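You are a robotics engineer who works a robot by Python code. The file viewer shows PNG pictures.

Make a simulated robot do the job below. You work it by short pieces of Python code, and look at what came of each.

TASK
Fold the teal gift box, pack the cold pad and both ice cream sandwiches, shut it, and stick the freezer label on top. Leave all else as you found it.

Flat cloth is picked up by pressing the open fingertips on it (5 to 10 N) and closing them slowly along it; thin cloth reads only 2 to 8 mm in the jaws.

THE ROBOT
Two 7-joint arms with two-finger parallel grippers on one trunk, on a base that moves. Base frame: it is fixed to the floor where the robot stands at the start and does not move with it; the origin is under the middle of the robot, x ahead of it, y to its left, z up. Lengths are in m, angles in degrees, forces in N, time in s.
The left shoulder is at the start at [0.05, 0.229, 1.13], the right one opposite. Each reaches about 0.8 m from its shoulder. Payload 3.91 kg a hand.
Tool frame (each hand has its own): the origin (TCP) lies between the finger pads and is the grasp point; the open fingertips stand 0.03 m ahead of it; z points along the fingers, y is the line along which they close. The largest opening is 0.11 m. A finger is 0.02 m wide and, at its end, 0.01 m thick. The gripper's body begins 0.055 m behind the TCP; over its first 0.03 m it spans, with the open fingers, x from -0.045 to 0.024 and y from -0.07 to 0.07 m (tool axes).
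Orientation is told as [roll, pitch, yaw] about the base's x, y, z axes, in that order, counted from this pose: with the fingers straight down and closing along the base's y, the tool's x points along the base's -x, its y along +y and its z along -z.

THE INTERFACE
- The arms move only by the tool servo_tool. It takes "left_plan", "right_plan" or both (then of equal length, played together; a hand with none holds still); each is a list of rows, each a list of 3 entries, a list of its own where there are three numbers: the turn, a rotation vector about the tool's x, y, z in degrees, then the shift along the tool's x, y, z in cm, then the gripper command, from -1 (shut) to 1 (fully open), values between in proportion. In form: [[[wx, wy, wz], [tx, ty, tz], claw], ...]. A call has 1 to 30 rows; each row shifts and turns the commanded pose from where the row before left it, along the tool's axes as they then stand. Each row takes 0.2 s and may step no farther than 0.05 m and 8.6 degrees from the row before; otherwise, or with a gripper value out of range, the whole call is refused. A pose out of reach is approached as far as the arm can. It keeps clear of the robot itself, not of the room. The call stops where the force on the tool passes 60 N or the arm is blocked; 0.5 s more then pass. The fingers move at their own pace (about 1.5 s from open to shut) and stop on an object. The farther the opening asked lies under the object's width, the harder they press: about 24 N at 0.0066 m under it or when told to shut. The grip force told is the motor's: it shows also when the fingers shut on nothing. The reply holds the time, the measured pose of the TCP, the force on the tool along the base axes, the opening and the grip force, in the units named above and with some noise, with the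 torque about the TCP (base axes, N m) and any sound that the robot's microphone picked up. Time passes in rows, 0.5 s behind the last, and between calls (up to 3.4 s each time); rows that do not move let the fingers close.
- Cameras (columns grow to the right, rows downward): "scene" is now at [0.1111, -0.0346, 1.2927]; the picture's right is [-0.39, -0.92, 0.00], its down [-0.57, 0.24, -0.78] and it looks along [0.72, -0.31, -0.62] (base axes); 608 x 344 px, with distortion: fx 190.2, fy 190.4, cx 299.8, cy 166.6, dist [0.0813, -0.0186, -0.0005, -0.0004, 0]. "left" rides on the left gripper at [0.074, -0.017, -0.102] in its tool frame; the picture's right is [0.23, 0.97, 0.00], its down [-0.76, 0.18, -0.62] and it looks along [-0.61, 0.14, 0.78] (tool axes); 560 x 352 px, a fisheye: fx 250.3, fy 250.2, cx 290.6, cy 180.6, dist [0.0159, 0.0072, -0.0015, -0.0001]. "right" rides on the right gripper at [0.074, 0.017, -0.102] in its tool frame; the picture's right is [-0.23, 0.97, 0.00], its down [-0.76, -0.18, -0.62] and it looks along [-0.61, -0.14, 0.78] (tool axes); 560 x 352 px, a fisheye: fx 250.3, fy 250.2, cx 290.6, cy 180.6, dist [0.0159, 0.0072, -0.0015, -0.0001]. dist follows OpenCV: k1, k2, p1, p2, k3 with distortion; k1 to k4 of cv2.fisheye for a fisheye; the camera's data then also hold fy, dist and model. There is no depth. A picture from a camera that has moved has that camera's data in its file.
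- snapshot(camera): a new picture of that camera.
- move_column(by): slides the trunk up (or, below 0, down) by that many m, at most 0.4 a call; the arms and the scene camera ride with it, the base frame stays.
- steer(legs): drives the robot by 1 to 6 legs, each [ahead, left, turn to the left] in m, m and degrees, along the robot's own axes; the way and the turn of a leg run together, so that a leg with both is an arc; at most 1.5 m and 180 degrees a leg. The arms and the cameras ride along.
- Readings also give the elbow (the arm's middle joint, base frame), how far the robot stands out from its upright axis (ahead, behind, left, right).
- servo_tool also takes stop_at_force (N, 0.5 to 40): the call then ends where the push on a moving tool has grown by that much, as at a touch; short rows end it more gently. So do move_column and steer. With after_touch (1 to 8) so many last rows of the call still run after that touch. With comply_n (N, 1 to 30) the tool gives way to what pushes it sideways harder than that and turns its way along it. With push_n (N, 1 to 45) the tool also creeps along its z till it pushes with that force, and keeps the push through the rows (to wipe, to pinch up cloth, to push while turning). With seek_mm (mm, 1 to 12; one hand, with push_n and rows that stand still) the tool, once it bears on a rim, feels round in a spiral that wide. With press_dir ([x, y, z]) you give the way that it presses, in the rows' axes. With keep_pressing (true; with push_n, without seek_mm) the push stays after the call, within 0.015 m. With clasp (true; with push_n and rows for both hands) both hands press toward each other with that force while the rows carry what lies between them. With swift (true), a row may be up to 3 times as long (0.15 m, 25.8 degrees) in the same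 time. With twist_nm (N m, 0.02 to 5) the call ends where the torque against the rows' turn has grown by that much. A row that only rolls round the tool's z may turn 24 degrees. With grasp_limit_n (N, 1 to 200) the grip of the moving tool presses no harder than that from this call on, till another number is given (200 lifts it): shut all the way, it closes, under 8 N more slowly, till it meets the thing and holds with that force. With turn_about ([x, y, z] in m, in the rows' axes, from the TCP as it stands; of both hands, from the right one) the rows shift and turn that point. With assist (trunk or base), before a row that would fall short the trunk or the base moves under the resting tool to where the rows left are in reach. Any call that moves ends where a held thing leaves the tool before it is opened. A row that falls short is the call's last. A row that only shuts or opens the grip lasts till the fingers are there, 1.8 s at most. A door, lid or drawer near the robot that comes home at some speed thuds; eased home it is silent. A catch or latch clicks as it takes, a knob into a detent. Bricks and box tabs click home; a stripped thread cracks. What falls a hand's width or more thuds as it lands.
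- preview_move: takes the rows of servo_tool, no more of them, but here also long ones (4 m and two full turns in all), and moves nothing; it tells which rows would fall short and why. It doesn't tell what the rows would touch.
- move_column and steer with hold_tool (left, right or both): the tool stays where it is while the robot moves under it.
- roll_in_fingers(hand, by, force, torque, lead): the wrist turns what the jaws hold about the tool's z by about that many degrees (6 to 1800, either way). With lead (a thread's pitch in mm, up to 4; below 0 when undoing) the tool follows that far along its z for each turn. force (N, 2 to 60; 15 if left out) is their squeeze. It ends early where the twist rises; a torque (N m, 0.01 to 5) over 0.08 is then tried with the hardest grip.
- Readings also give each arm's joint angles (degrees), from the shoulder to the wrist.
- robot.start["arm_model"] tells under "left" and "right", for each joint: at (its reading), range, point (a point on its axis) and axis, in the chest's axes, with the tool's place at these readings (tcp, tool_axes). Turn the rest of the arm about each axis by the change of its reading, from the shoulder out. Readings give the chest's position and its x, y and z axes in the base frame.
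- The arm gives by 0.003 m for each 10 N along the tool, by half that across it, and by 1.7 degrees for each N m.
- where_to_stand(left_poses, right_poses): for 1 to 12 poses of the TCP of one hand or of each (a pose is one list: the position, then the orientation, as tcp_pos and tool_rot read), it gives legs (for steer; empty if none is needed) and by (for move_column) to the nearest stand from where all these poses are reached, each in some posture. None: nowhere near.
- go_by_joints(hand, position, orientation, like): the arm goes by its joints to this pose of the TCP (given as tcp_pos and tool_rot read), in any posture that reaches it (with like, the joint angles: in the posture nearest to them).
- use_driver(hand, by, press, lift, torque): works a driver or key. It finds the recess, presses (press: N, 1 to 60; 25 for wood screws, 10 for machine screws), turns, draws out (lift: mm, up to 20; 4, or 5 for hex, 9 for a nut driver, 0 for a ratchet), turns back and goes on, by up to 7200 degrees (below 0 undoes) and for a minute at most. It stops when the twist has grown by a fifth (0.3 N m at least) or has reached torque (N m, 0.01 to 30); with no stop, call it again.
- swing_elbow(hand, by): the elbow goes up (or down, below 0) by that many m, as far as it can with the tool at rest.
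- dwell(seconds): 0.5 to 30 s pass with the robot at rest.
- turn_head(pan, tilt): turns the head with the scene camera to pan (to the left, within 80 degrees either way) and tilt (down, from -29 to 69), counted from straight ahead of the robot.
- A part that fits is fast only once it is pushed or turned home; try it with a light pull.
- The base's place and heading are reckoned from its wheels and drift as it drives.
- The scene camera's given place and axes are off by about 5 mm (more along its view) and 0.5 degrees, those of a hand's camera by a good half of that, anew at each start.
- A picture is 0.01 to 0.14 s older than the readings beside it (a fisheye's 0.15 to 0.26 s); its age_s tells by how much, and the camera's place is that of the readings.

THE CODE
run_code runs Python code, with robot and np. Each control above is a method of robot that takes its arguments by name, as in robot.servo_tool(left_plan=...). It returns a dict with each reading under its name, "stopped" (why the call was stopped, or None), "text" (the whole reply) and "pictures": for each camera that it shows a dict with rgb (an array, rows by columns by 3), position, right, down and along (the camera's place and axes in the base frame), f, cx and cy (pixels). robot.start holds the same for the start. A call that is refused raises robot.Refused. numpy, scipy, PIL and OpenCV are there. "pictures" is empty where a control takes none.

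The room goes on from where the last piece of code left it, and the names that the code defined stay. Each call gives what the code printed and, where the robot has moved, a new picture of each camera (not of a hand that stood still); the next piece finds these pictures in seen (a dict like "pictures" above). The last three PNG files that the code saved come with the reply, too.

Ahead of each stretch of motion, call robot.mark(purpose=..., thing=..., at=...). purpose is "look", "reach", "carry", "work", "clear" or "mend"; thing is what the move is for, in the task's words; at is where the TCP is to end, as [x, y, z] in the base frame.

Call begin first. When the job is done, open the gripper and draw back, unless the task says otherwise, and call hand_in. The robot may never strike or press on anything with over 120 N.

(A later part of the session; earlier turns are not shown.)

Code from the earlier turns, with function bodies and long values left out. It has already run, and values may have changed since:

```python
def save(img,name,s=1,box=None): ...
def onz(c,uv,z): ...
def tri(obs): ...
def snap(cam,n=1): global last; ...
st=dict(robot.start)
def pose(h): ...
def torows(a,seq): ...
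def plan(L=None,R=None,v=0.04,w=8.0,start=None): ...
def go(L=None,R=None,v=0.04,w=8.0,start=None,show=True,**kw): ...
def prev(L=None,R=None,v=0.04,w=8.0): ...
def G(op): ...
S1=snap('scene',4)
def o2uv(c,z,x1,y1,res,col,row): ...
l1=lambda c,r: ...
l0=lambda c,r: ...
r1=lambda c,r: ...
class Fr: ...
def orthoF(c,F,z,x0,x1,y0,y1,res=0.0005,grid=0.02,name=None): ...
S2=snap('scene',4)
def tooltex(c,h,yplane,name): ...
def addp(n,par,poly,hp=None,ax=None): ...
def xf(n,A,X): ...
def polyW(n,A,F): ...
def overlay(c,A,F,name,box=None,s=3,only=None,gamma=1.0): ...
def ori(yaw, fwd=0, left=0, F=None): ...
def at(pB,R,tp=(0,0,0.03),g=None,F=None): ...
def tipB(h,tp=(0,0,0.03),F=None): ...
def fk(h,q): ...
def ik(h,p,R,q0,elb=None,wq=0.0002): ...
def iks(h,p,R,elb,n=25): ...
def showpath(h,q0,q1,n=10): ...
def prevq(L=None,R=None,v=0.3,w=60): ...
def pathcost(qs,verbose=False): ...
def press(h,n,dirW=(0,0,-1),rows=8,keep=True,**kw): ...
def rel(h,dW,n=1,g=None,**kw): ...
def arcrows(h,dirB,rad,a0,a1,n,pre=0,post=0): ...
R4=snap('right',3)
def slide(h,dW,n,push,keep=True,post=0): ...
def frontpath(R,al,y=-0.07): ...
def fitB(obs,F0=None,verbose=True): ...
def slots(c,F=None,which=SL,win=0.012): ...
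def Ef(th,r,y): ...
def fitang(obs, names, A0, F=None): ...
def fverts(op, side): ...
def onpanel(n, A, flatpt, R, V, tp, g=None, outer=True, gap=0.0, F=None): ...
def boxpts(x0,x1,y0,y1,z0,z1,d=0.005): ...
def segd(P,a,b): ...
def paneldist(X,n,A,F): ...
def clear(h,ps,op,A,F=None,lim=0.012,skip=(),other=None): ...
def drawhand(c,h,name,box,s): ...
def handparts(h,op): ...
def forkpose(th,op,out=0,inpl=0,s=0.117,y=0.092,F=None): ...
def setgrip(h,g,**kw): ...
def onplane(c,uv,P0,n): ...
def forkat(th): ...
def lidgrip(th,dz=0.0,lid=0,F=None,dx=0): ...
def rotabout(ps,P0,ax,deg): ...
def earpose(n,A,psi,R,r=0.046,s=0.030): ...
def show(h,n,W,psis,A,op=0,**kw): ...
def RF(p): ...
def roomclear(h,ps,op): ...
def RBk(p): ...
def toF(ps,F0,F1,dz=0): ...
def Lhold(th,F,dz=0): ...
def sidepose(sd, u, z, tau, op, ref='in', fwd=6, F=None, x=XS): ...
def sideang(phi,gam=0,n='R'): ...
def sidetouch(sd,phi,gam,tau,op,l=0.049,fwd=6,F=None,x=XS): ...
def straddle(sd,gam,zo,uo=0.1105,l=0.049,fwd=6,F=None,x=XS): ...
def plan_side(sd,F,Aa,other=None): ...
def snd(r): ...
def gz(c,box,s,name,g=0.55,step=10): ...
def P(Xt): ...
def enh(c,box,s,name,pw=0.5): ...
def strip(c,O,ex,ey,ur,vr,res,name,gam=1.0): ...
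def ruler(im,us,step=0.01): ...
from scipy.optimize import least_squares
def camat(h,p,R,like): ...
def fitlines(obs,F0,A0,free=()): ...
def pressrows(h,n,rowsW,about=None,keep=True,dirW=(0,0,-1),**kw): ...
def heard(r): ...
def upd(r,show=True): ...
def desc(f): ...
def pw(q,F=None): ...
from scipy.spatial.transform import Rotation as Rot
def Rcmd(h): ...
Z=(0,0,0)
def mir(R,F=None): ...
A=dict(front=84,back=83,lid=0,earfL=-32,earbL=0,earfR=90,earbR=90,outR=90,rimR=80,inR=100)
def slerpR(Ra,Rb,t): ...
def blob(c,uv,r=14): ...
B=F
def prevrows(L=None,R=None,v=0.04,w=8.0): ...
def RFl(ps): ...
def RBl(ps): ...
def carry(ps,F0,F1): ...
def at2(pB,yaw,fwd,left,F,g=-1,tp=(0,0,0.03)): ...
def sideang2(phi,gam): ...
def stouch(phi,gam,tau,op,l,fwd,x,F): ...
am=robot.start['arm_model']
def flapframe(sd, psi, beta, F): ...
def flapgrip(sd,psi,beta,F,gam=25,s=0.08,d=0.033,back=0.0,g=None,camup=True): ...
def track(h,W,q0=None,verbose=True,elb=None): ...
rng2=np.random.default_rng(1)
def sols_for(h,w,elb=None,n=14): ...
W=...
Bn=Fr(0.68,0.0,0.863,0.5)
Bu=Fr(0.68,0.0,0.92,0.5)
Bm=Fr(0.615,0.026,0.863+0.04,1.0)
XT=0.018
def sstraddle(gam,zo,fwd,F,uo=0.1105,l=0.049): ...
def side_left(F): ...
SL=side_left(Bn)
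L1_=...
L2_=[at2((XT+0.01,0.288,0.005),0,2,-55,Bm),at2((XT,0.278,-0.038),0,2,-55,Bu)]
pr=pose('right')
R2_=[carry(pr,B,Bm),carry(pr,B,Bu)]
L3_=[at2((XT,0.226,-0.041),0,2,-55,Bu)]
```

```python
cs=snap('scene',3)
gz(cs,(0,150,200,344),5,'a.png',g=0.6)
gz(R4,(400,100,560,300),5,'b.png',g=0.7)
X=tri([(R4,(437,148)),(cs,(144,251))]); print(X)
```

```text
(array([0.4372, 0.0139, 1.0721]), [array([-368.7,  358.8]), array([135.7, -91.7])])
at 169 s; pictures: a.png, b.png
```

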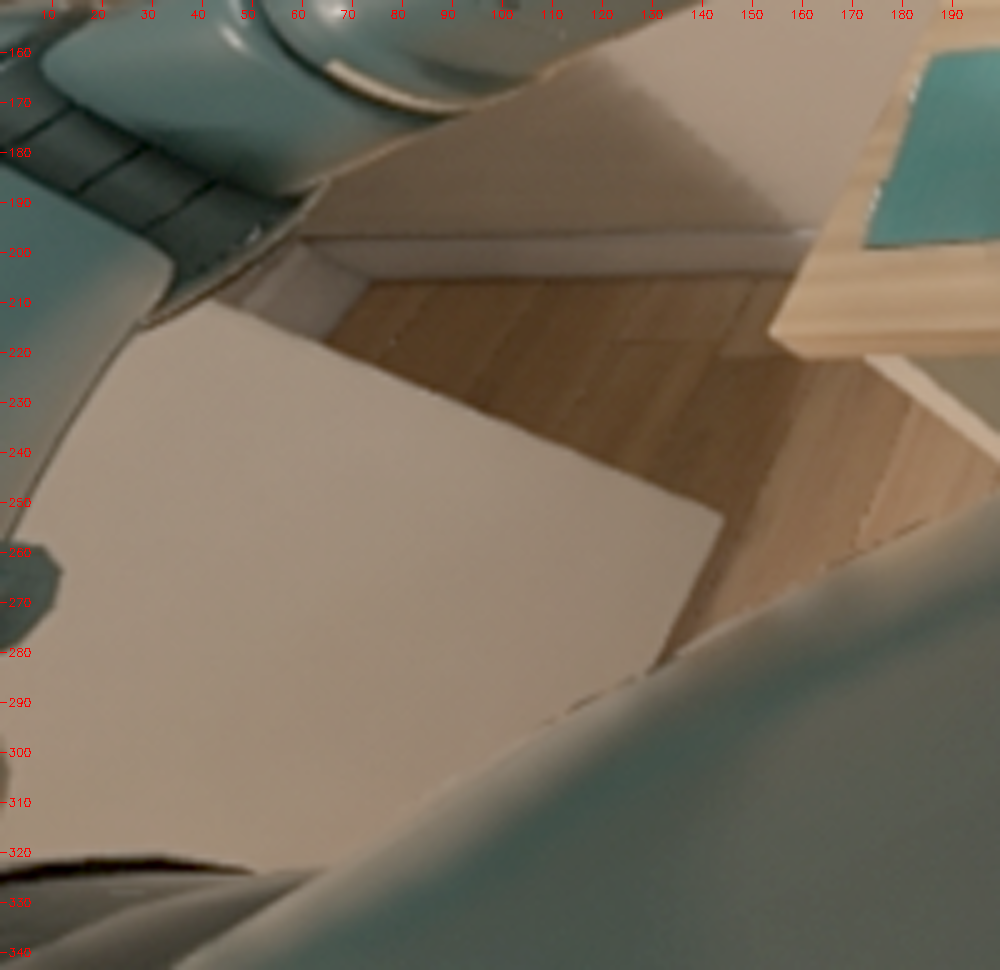

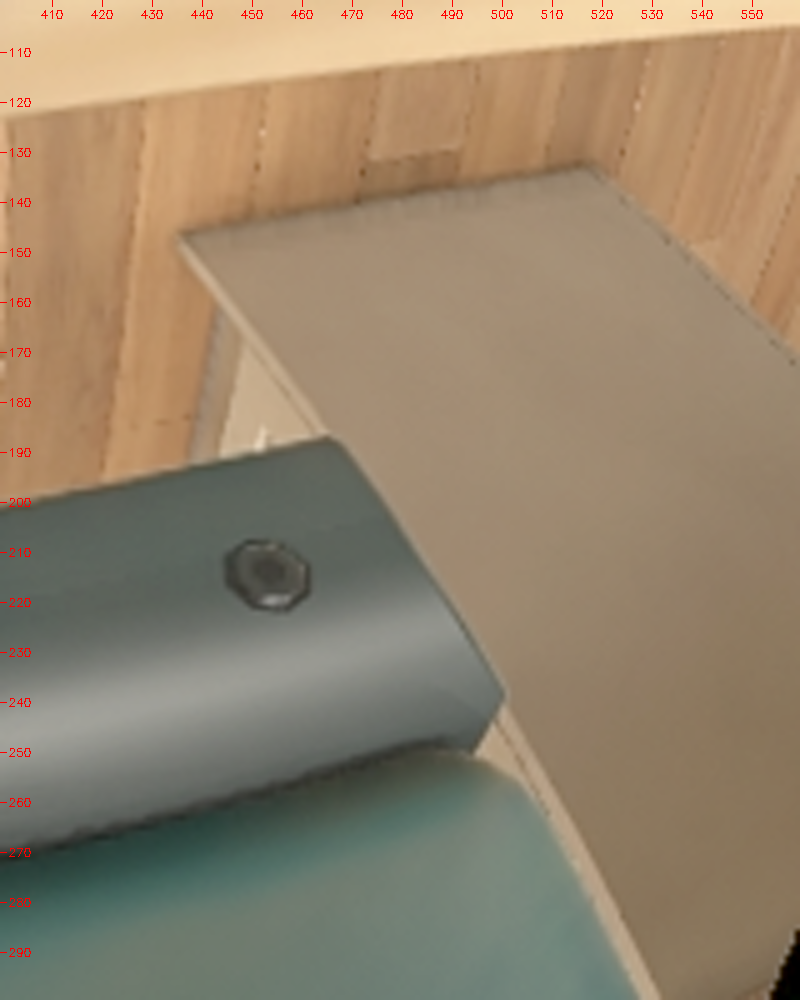

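```python
print(onz(cs,(74,206),0.0), onz(R4,(436,146.5),0.55))
def spin(q,deg):
    R2=q[1]@Rot.from_rotvec([0,0,-np.radians(deg)]).as_matrix(); return (q[0],R2,q[2])
L1_[2]=spin(L1_[2],7); L1_[3]=spin(L1_[3],14); L2_=[spin(q,14) for q in L2_]; L3_=[spin(q,14) for q in L3_]
_=track('left',L1_+L2_+L3_)
t=prevq(L=L1_+L2_+L3_); print(t)
assert t.startswith('every')
robot.mark(purpose="reach",thing="teal gift box: under the left side wall",at=[round(float(x),3) for x in L3_[0][0]])
r=go(L=L1_,v=0.04,w=8.5)
assert not r['stopped']
r=go(L=L2_,R=R2_,v=0.025,w=8,grasp_limit_n=22)
cl=snap('left',3); save(cl['rgb'],'a.png',2)
cs=snap('scene',4); gz(cs,(150,40,360,215),5,'b.png',g=0.7)
```

```text
[[1.0377 1.4951 0.    ]] [[ 0.175  -0.3514  0.55  ]]
   [  64.   45.  -61.  125. -116.   94. -106.] err 0.0000 0.0 margin 19 elbow [0.45 0.42 1.04]
   [  61.   55.  -52.  125. -101.   87. -114.] err 0.0000 0.0 margin 19 elbow [0.42 0.46 1.05]
   [  47.   78.  -44.  112.  -64.   69. -144.] err 0.0000 0.0 margin 28 elbow [0.32 0.53 1.09]
   [  41.   82.  -43.   92.  -45.   76. -161.] err 0.0000 0.0 margin 11 elbow [0.3  0.53 1.1 ]
   [  42.   72.  -45.   81.  -48.   79. -166.] err 0.0000 0.0 margin 6 elbow [0.33 0.52 1.06]
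   [  50.   58.  -49.   67.  -55.   81. -165.] err 0.0000 0.0 margin 7 elbow [0.39 0.48 1.03]
   [  50.   56.  -50.   74.  -57.   75. -160.] err 0.0000 0.0 margin 12 elbow [0.4  0.47 1.02]
every row is in reach
t 171.9 stopped: None
  left [0.6076, 0.3353, 0.9648] [-52.1, 8.0, 10.2] F [0.4, -0.1, 0.7] T [0.01, 0.02, -0.04] op 0.0002 17.5
  right [0.5858, -0.0691, 0.8996] [-0.1, -34.0, 0.9] F [-1.3, -0.2, 5.1] T [0.08, 0.07, 0.05] op 0.0093 15.5
   {"left joints allow a turn about the tool's z of": [10.0, -330.0]}
t 173.8 stopped: None
  left [0.6948, 0.2998, 0.8964] [-54.4, 9.6, 8.2] F [-0.9, 1.2, -0.4] T [0.01, -0.05, -0.01] op 0.0002 18.0
  right [0.68, -0.1056, 0.9566] [-0.5, -34.5, 0.3] F [-1.0, -0.2, -0.5] T [-0.1, 0.05, 0.0] op 0.009 24.5
   {"left joints allow a turn about the tool's z of": [10.0, -350.0], "right joints allow a turn about the tool's z of": [310.0, -80.0]}
at 174 s; pictures: scene, right, left, a.png, b.png
```

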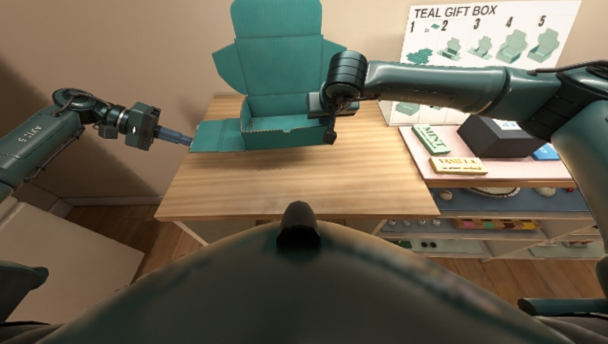

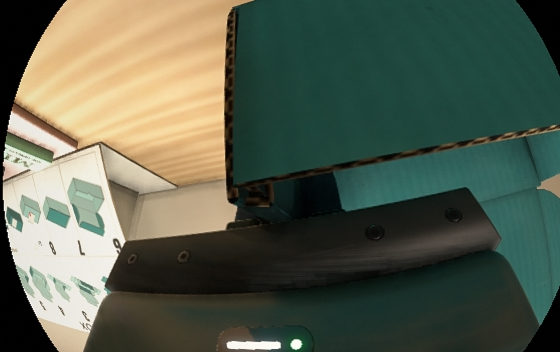

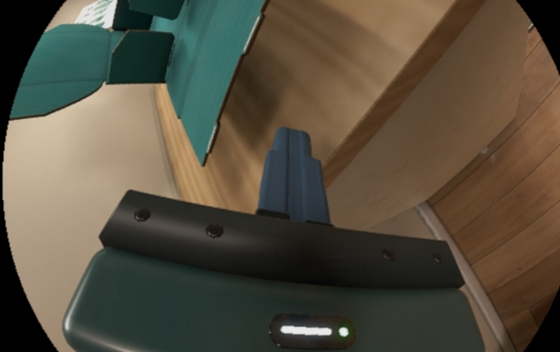

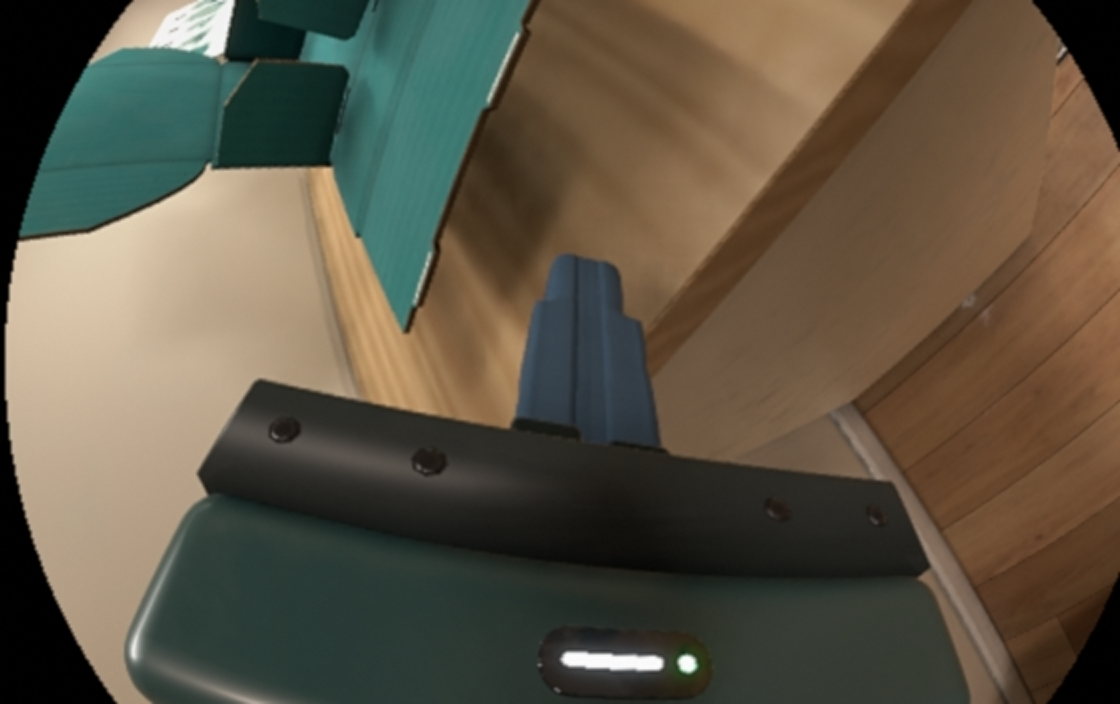

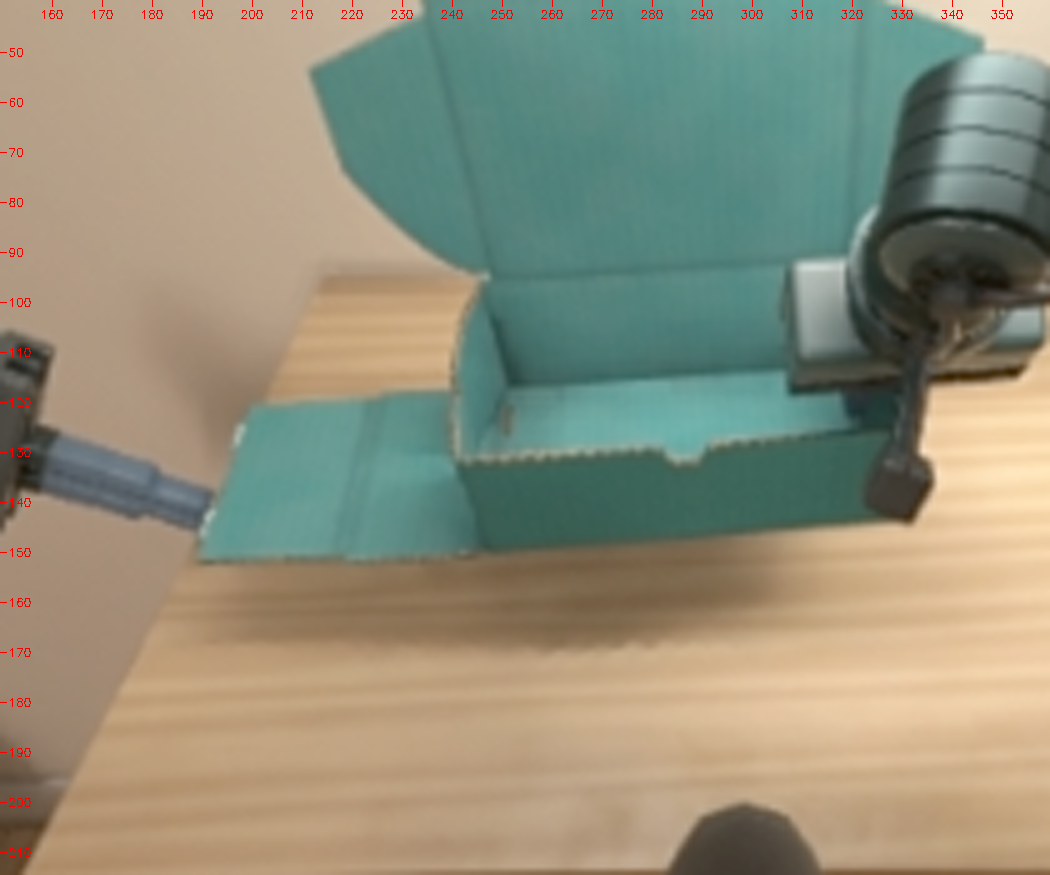

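```python
overlay(cl,dict(A,earfL=81,earbL=81),Bu,'a.png',box=(0,0,330,200),s=4,only=['outL','rimL','inL','earbL','earfL','dustL','back'])
overlay(cs,dict(A,earfL=81,earbL=81),Bu,'b.png',box=(180,30,350,160),s=6)
for nm,a,b in (('back corner',(203.5,165.5),(200.3,120.8)),):
    X=tri([(cl,a),(cs,b)]); print(nm,Bu.inv(X[0]),X[1])
```

```text
back corner [ 0.0574  0.2481 -0.0044] [array([ 2.4, -1.4]), array([-0.2, -0.7])]
at 174 s; pictures: a.png, b.png
```

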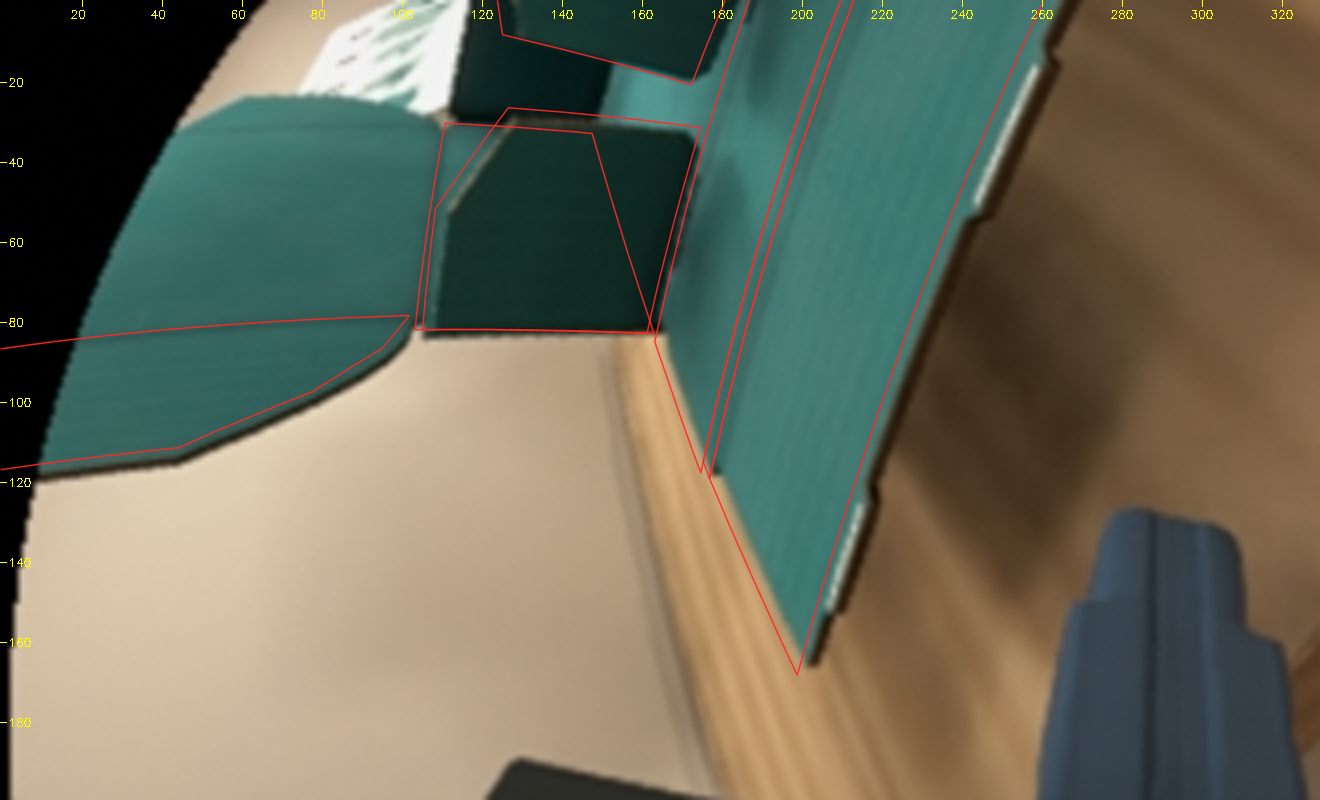

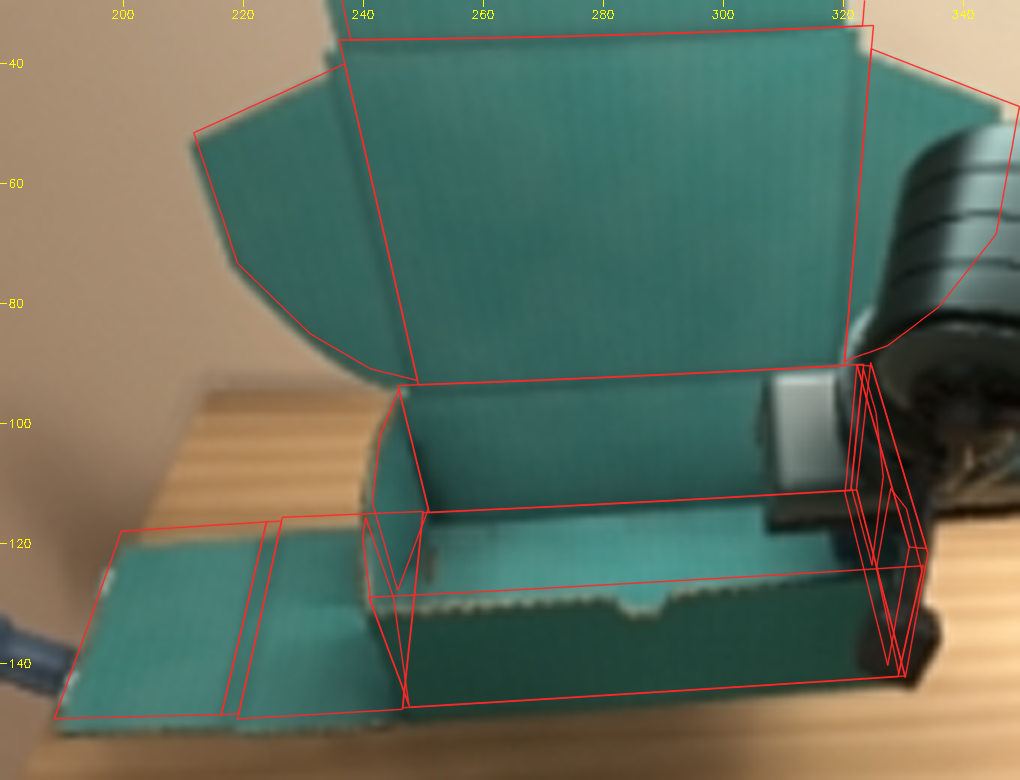

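```python
robot.mark(purpose="work",thing="teal gift box: raise and roll the left side wall",at=[round(float(x),3) for x in SL[-1][0][0]])
Bn=Fr(0.678,0.0005,0.863,0.5); SL=side_left(Bn)
pr1=pose('right'); Rdn=(pr1[0]+np.array([0,0,-0.059]),pr1[1],None)
Wl=[L3_[0],spin(SL[0][0],8)]; Wr=[(pr1[0],pr1[1],None),Rdn]
r=go(L=Wl,R=Wr,v=0.022,w=8)
print(tipB('left',F=Bn))
if not r['stopped'] and np.linalg.norm(st['left_contact_force'])<8:
    r=go(L=[spin(SL[1][0],4)]+[s[0] for s in SL[2:8]],v=0.012,w=5)
    print(tipB('left',F=Bn))
cl=snap('left',3); save(cl['rgb'],'a.png',2)
cs=snap('scene',4); gz(cs,(180,50,360,185),6,'b.png',g=0.7)
```

```text
t 175.5 stopped: None
  left [0.6901, 0.2189, 0.953] [-53.5, 3.4, 5.5] F [0.0, 0.1, -1.0] T [0.04, 0.03, 0.01] op 0.0002 17.4
  right [0.6809, -0.1064, 0.9003] [0.6, -34.4, -0.1] F [1.4, -0.1, 6.8] T [0.37, 0.12, 0.07] op 0.0091 24.5
   {"left joints allow a turn about the tool's z of": [20.0, -340.0], "right joints allow a turn about the tool's z of": [310.0, -100.0]}
[0.0151 0.1942 0.0722]
t 178.5 stopped: None
  left [0.6969, 0.1147, 0.9653] [-51.4, -7.8, 0.6] F [2.0, 1.6, 0.5] T [-0.07, 0.06, 0.04] op 0.0661 0.1
  right [0.6807, -0.1064, 0.9003] [-0.1, -34.3, 0.0] F [1.4, -0.5, 7.9] T [0.06, 0.29, 0.02] op 0.009 24.3
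   {"left joints allow a turn about the tool's z of": [20.0, -330.0]}
[0.0225 0.0906 0.0838]
at 179 s; pictures: scene, right, left, a.png, b.png
```

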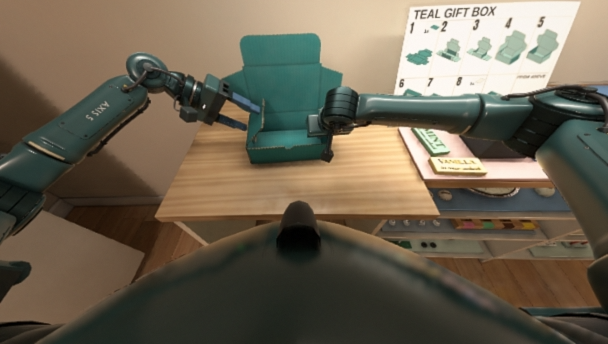

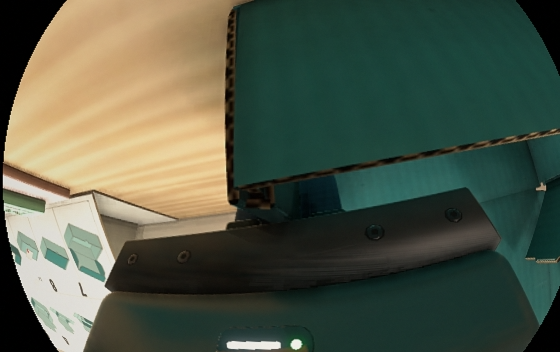

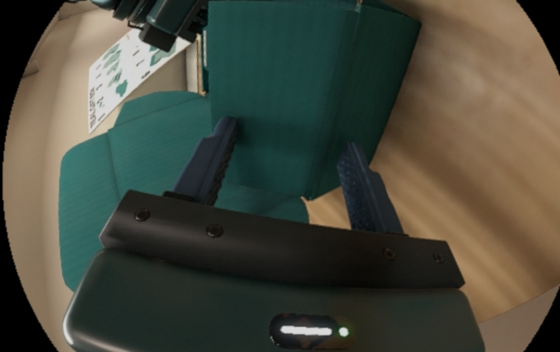

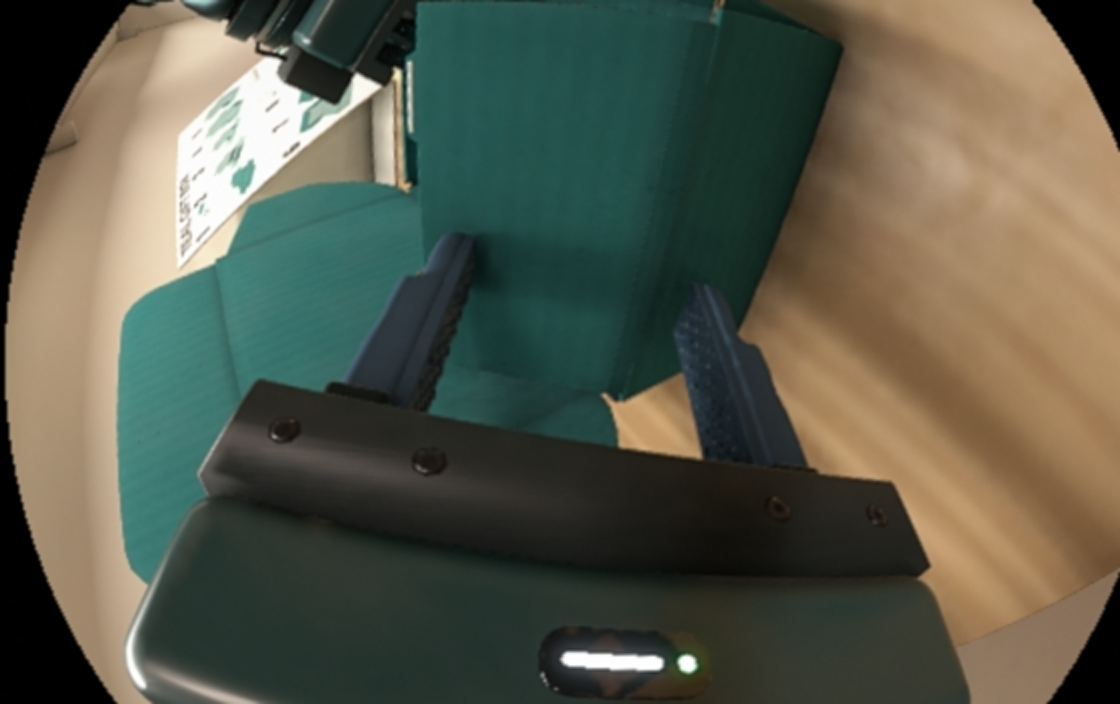

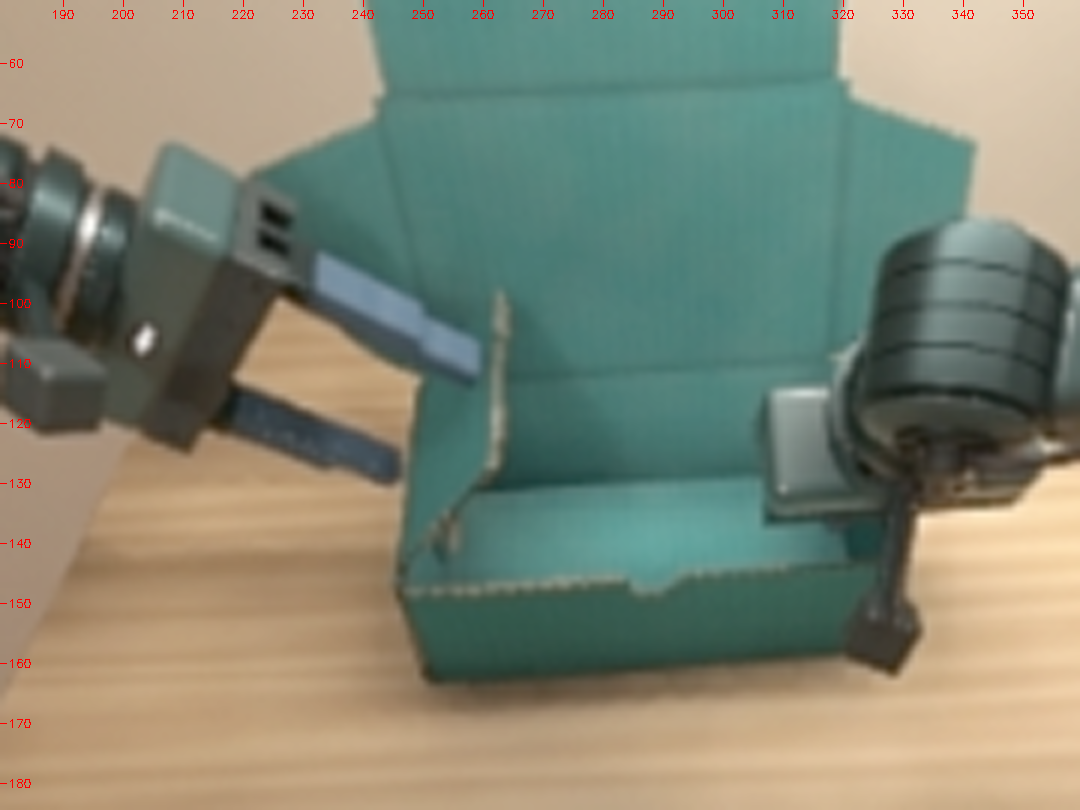

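```python
overlay(cl,dict(A,earfL=90,earbL=90,**SL[7][2]),Bn,'a.png',box=(180,0,440,220),s=4,only=['outL','rimL','inL'])
r=go(L=[s[0] for s in SL[8:16]],v=0.009,w=4)
print(tipB('left',F=Bn))
cl=snap('left',3); save(cl['rgb'],'b.png',2)
cs=snap('scene',4); gz(cs,(200,90,350,185),7,'c.png',g=0.7)
```

```text
t 182.1 stopped: None
  left [0.6812, 0.0978, 0.9154] [-8.9, -27.9, 0.2] F [-0.6, -0.3, 1.7] T [-0.11, -0.01, 0.01] op 0.0349 1.2
  right [0.6806, -0.1066, 0.9003] [0.0, -34.3, -0.1] F [1.8, 0.1, 7.4] T [0.05, 0.23, -0.06] op 0.009 23.4
   {"left joints allow a turn about the tool's z of": [70.0, -320.0]}
[0.0179 0.0926 0.0262]
at 182 s; pictures: scene, left, a.png, b.png, c.png
```

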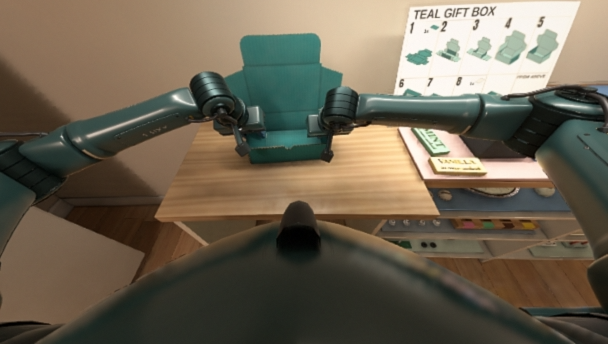

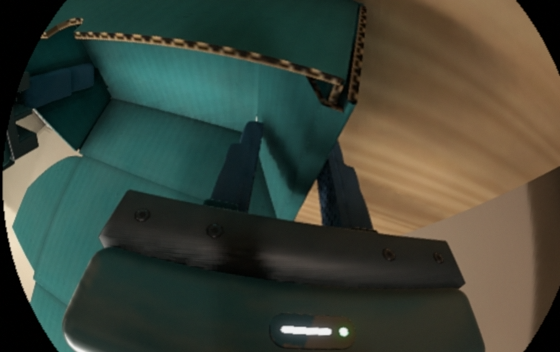

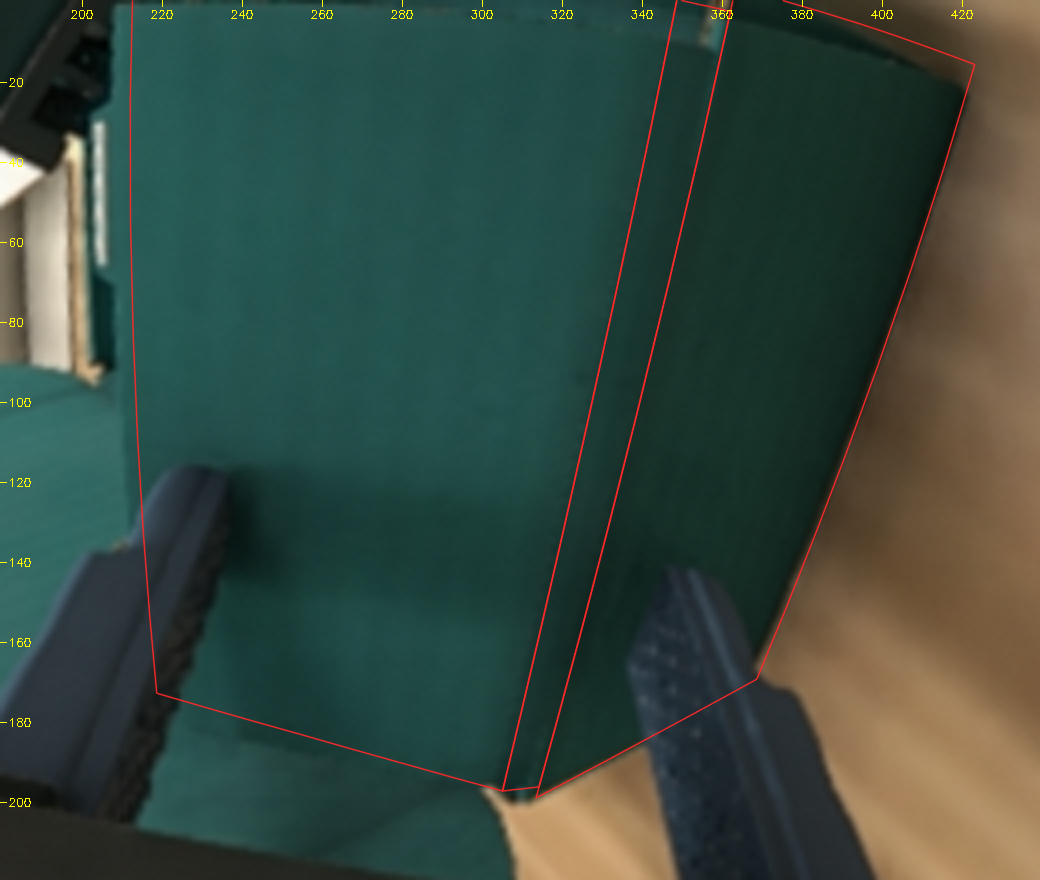

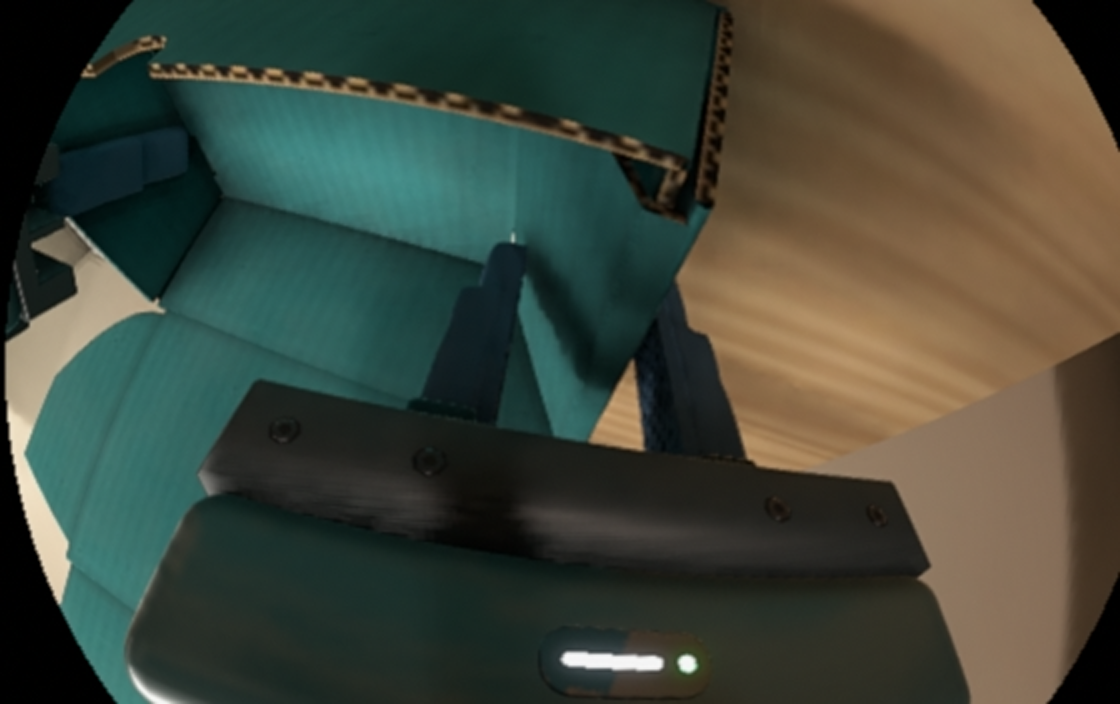

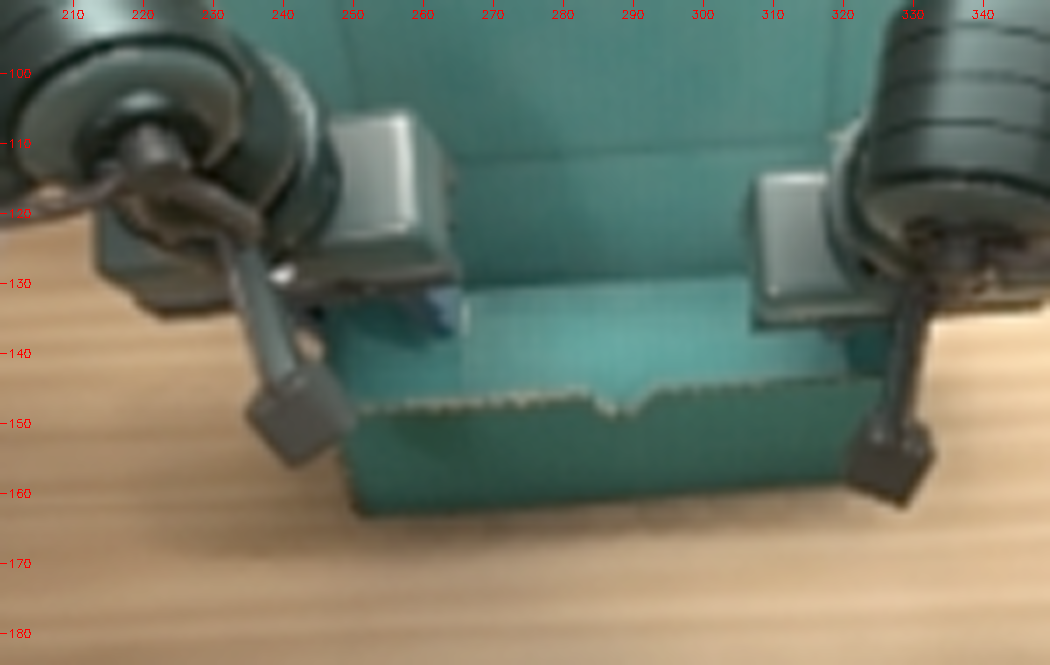

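```python
Wf=[SL[16][0],at2((XT,0.1035,0.0235),0,35,2.5,Bn,g=G(0.0165)),at2((XT,0.106,0.0225),0,35,5,Bn,g=-1)]
r=go(L=Wf+[Wf[-1]],v=0.006,w=3,grasp_limit_n=8)
print(tipB('left',F=Bn))
cl=snap('left',3); gz(cl,(230,40,430,250),5,'a.png',g=0.5)
```

```text
t 183.8 stopped: None
  left [0.6774, 0.0998, 0.914] [3.5, -35.4, 0.5] F [-2.0, -9.4, 5.3] T [-0.57, 0.01, -0.26] op 0.0261 9.0
  right [0.6801, -0.1041, 0.8992] [0.1, -34.3, 0.1] F [2.2, 4.6, 5.9] T [-0.05, 0.26, -0.06] op 0.009 24.1
   {"left joints allow a turn about the tool's z of": [100.0, -300.0]}
[0.0176 0.1011 0.0266]
at 184 s; pictures: scene, left, a.png
```

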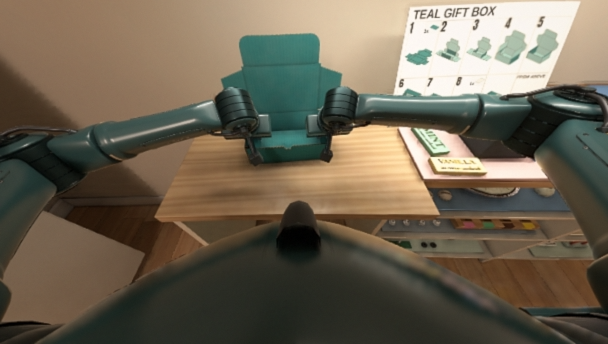

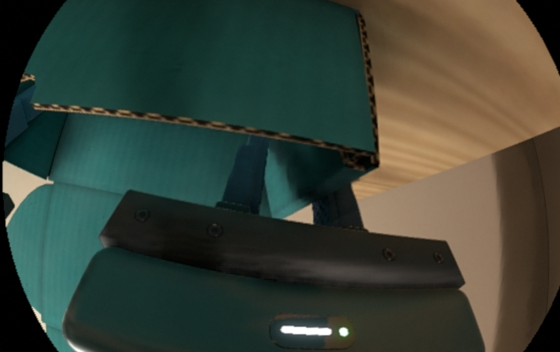

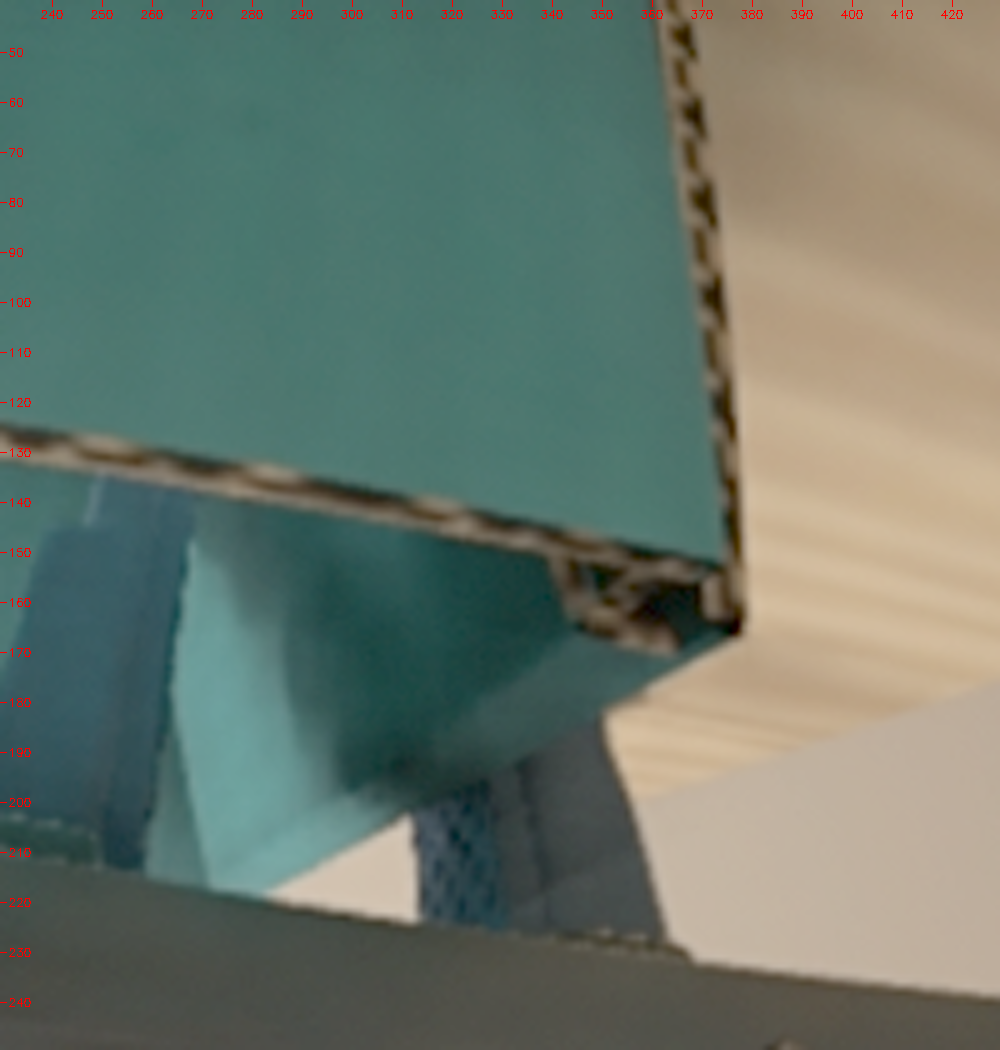

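```python
p,R=pose('left')
dz=(R.T@np.array([0,0,0.0024])*100).tolist()
r=robot.servo_tool(left_plan=[[[0,0,0],dz,-1]]*3+[[[0,0,0],[0,0,0],-1]]*2,grasp_limit_n=12); upd(r)
print(tipB('left',F=Bn))
cl=snap('left',3); gz(cl,(230,40,430,250),5,'a.png',g=0.5)
```

```text
t 185.7 stopped: None
  left [0.678, 0.1046, 0.917] [4.7, -35.4, 0.2] F [-1.9, -1.4, 0.4] T [-0.33, -0.05, -0.24] op 0.0139 8.3
  right [0.6801, -0.1039, 0.8992] [0.3, -34.4, -0.1] F [1.0, 2.8, 5.9] T [0.13, 0.12, -0.13] op 0.009 24.0
   {"left joints allow a turn about the tool's z of": [100.0, -300.0]}
[0.0182 0.1065 0.0296]
at 186 s; pictures: scene, left, a.png
```

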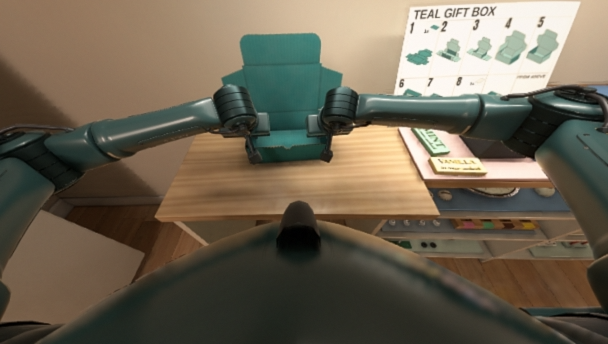

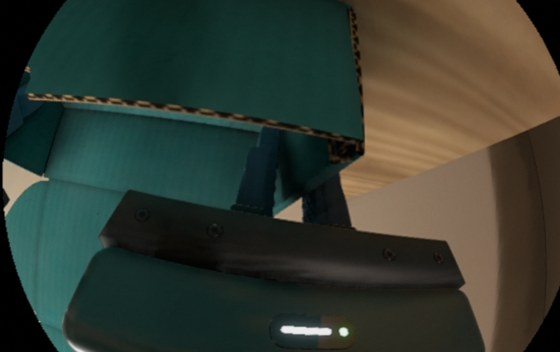

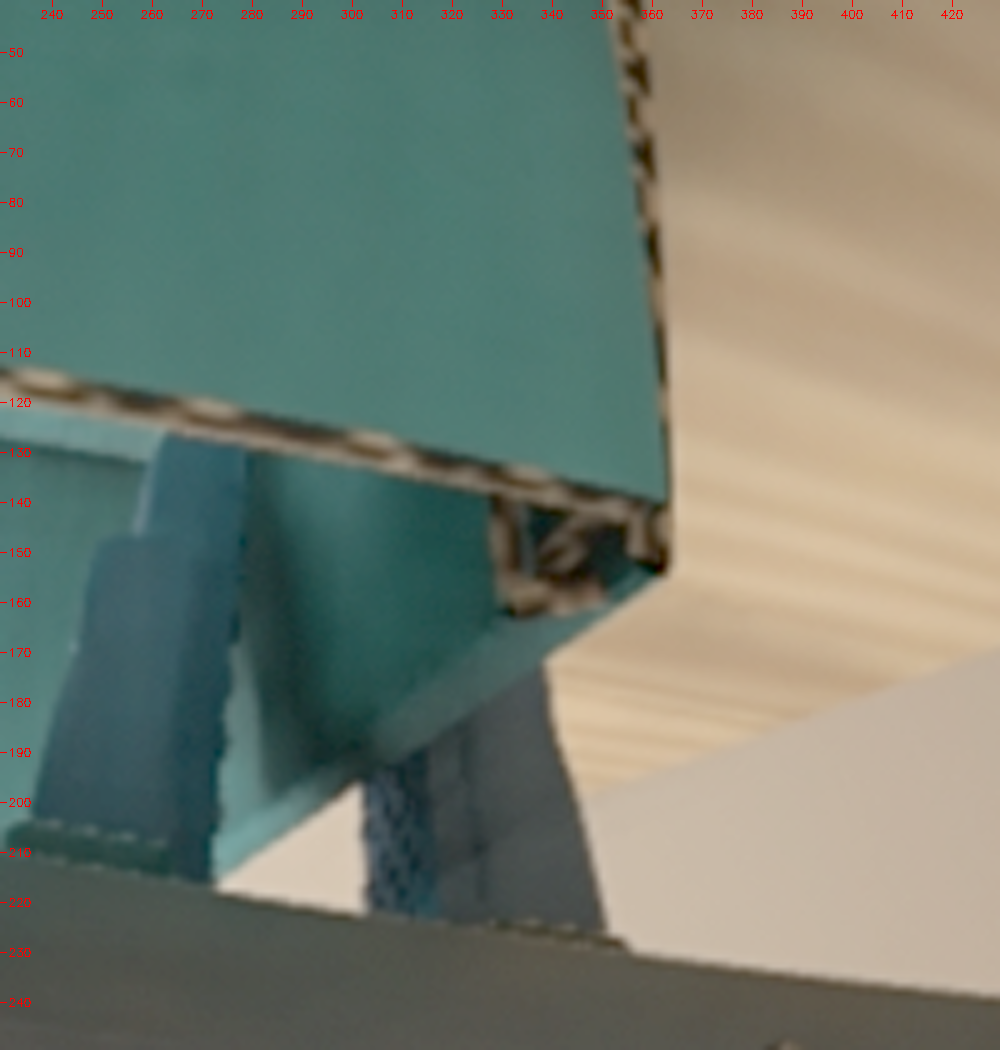

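```python
r=pressrows('left',38,[(Z,Z,-1)]*10,grasp_limit_n=8)
print(tipB('left',F=Bn))
cl=snap('left',3); gz(cl,(230,120,430,260),6,'a.png',g=0.5)
```

```text
t 187.9 stopped: None
  left [0.68, 0.1033, 0.8963] [3.7, -33.8, 0.6] F [-3.1, 6.1, 39.6] T [-0.43, 1.58, -0.52] op 0.0138 7.0
  right [0.6796, -0.1067, 0.8996] [0.0, -34.3, -0.1] F [4.8, 1.4, 4.0] T [0.06, 0.3, -0.09] op 0.009 24.2
   {"left joints allow a turn about the tool's z of": [110.0, -290.0], 'heard': 'click, click'}
SOUND: ['heard: click, click']
[0.0195 0.1047 0.0084]
at 188 s; pictures: scene, left, a.png
```

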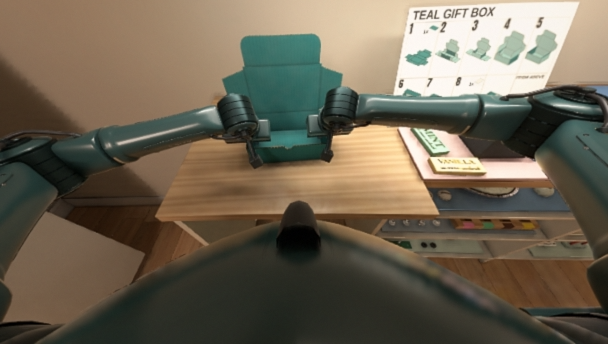

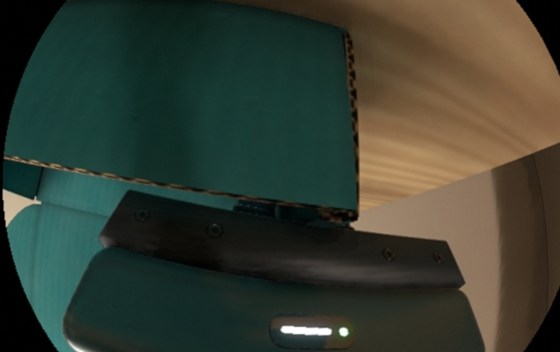

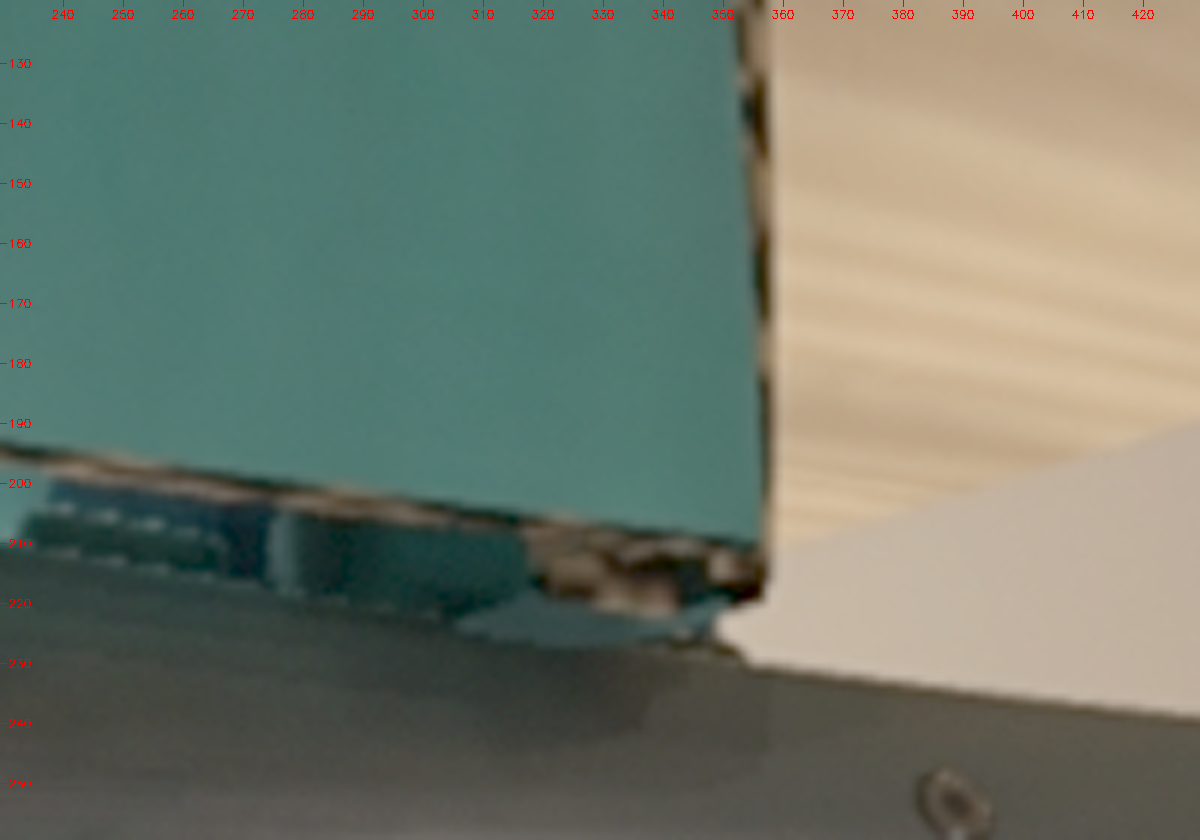

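```python
cs=snap('scene',6); gz(cs,(390,90,608,200),6,'a.png',g=0.9)
save(S1['rgb'],'b.png',2); save(S2['rgb'],'c.png',2)
```

```text
at 188 s; pictures: a.png, b.png, c.png
```

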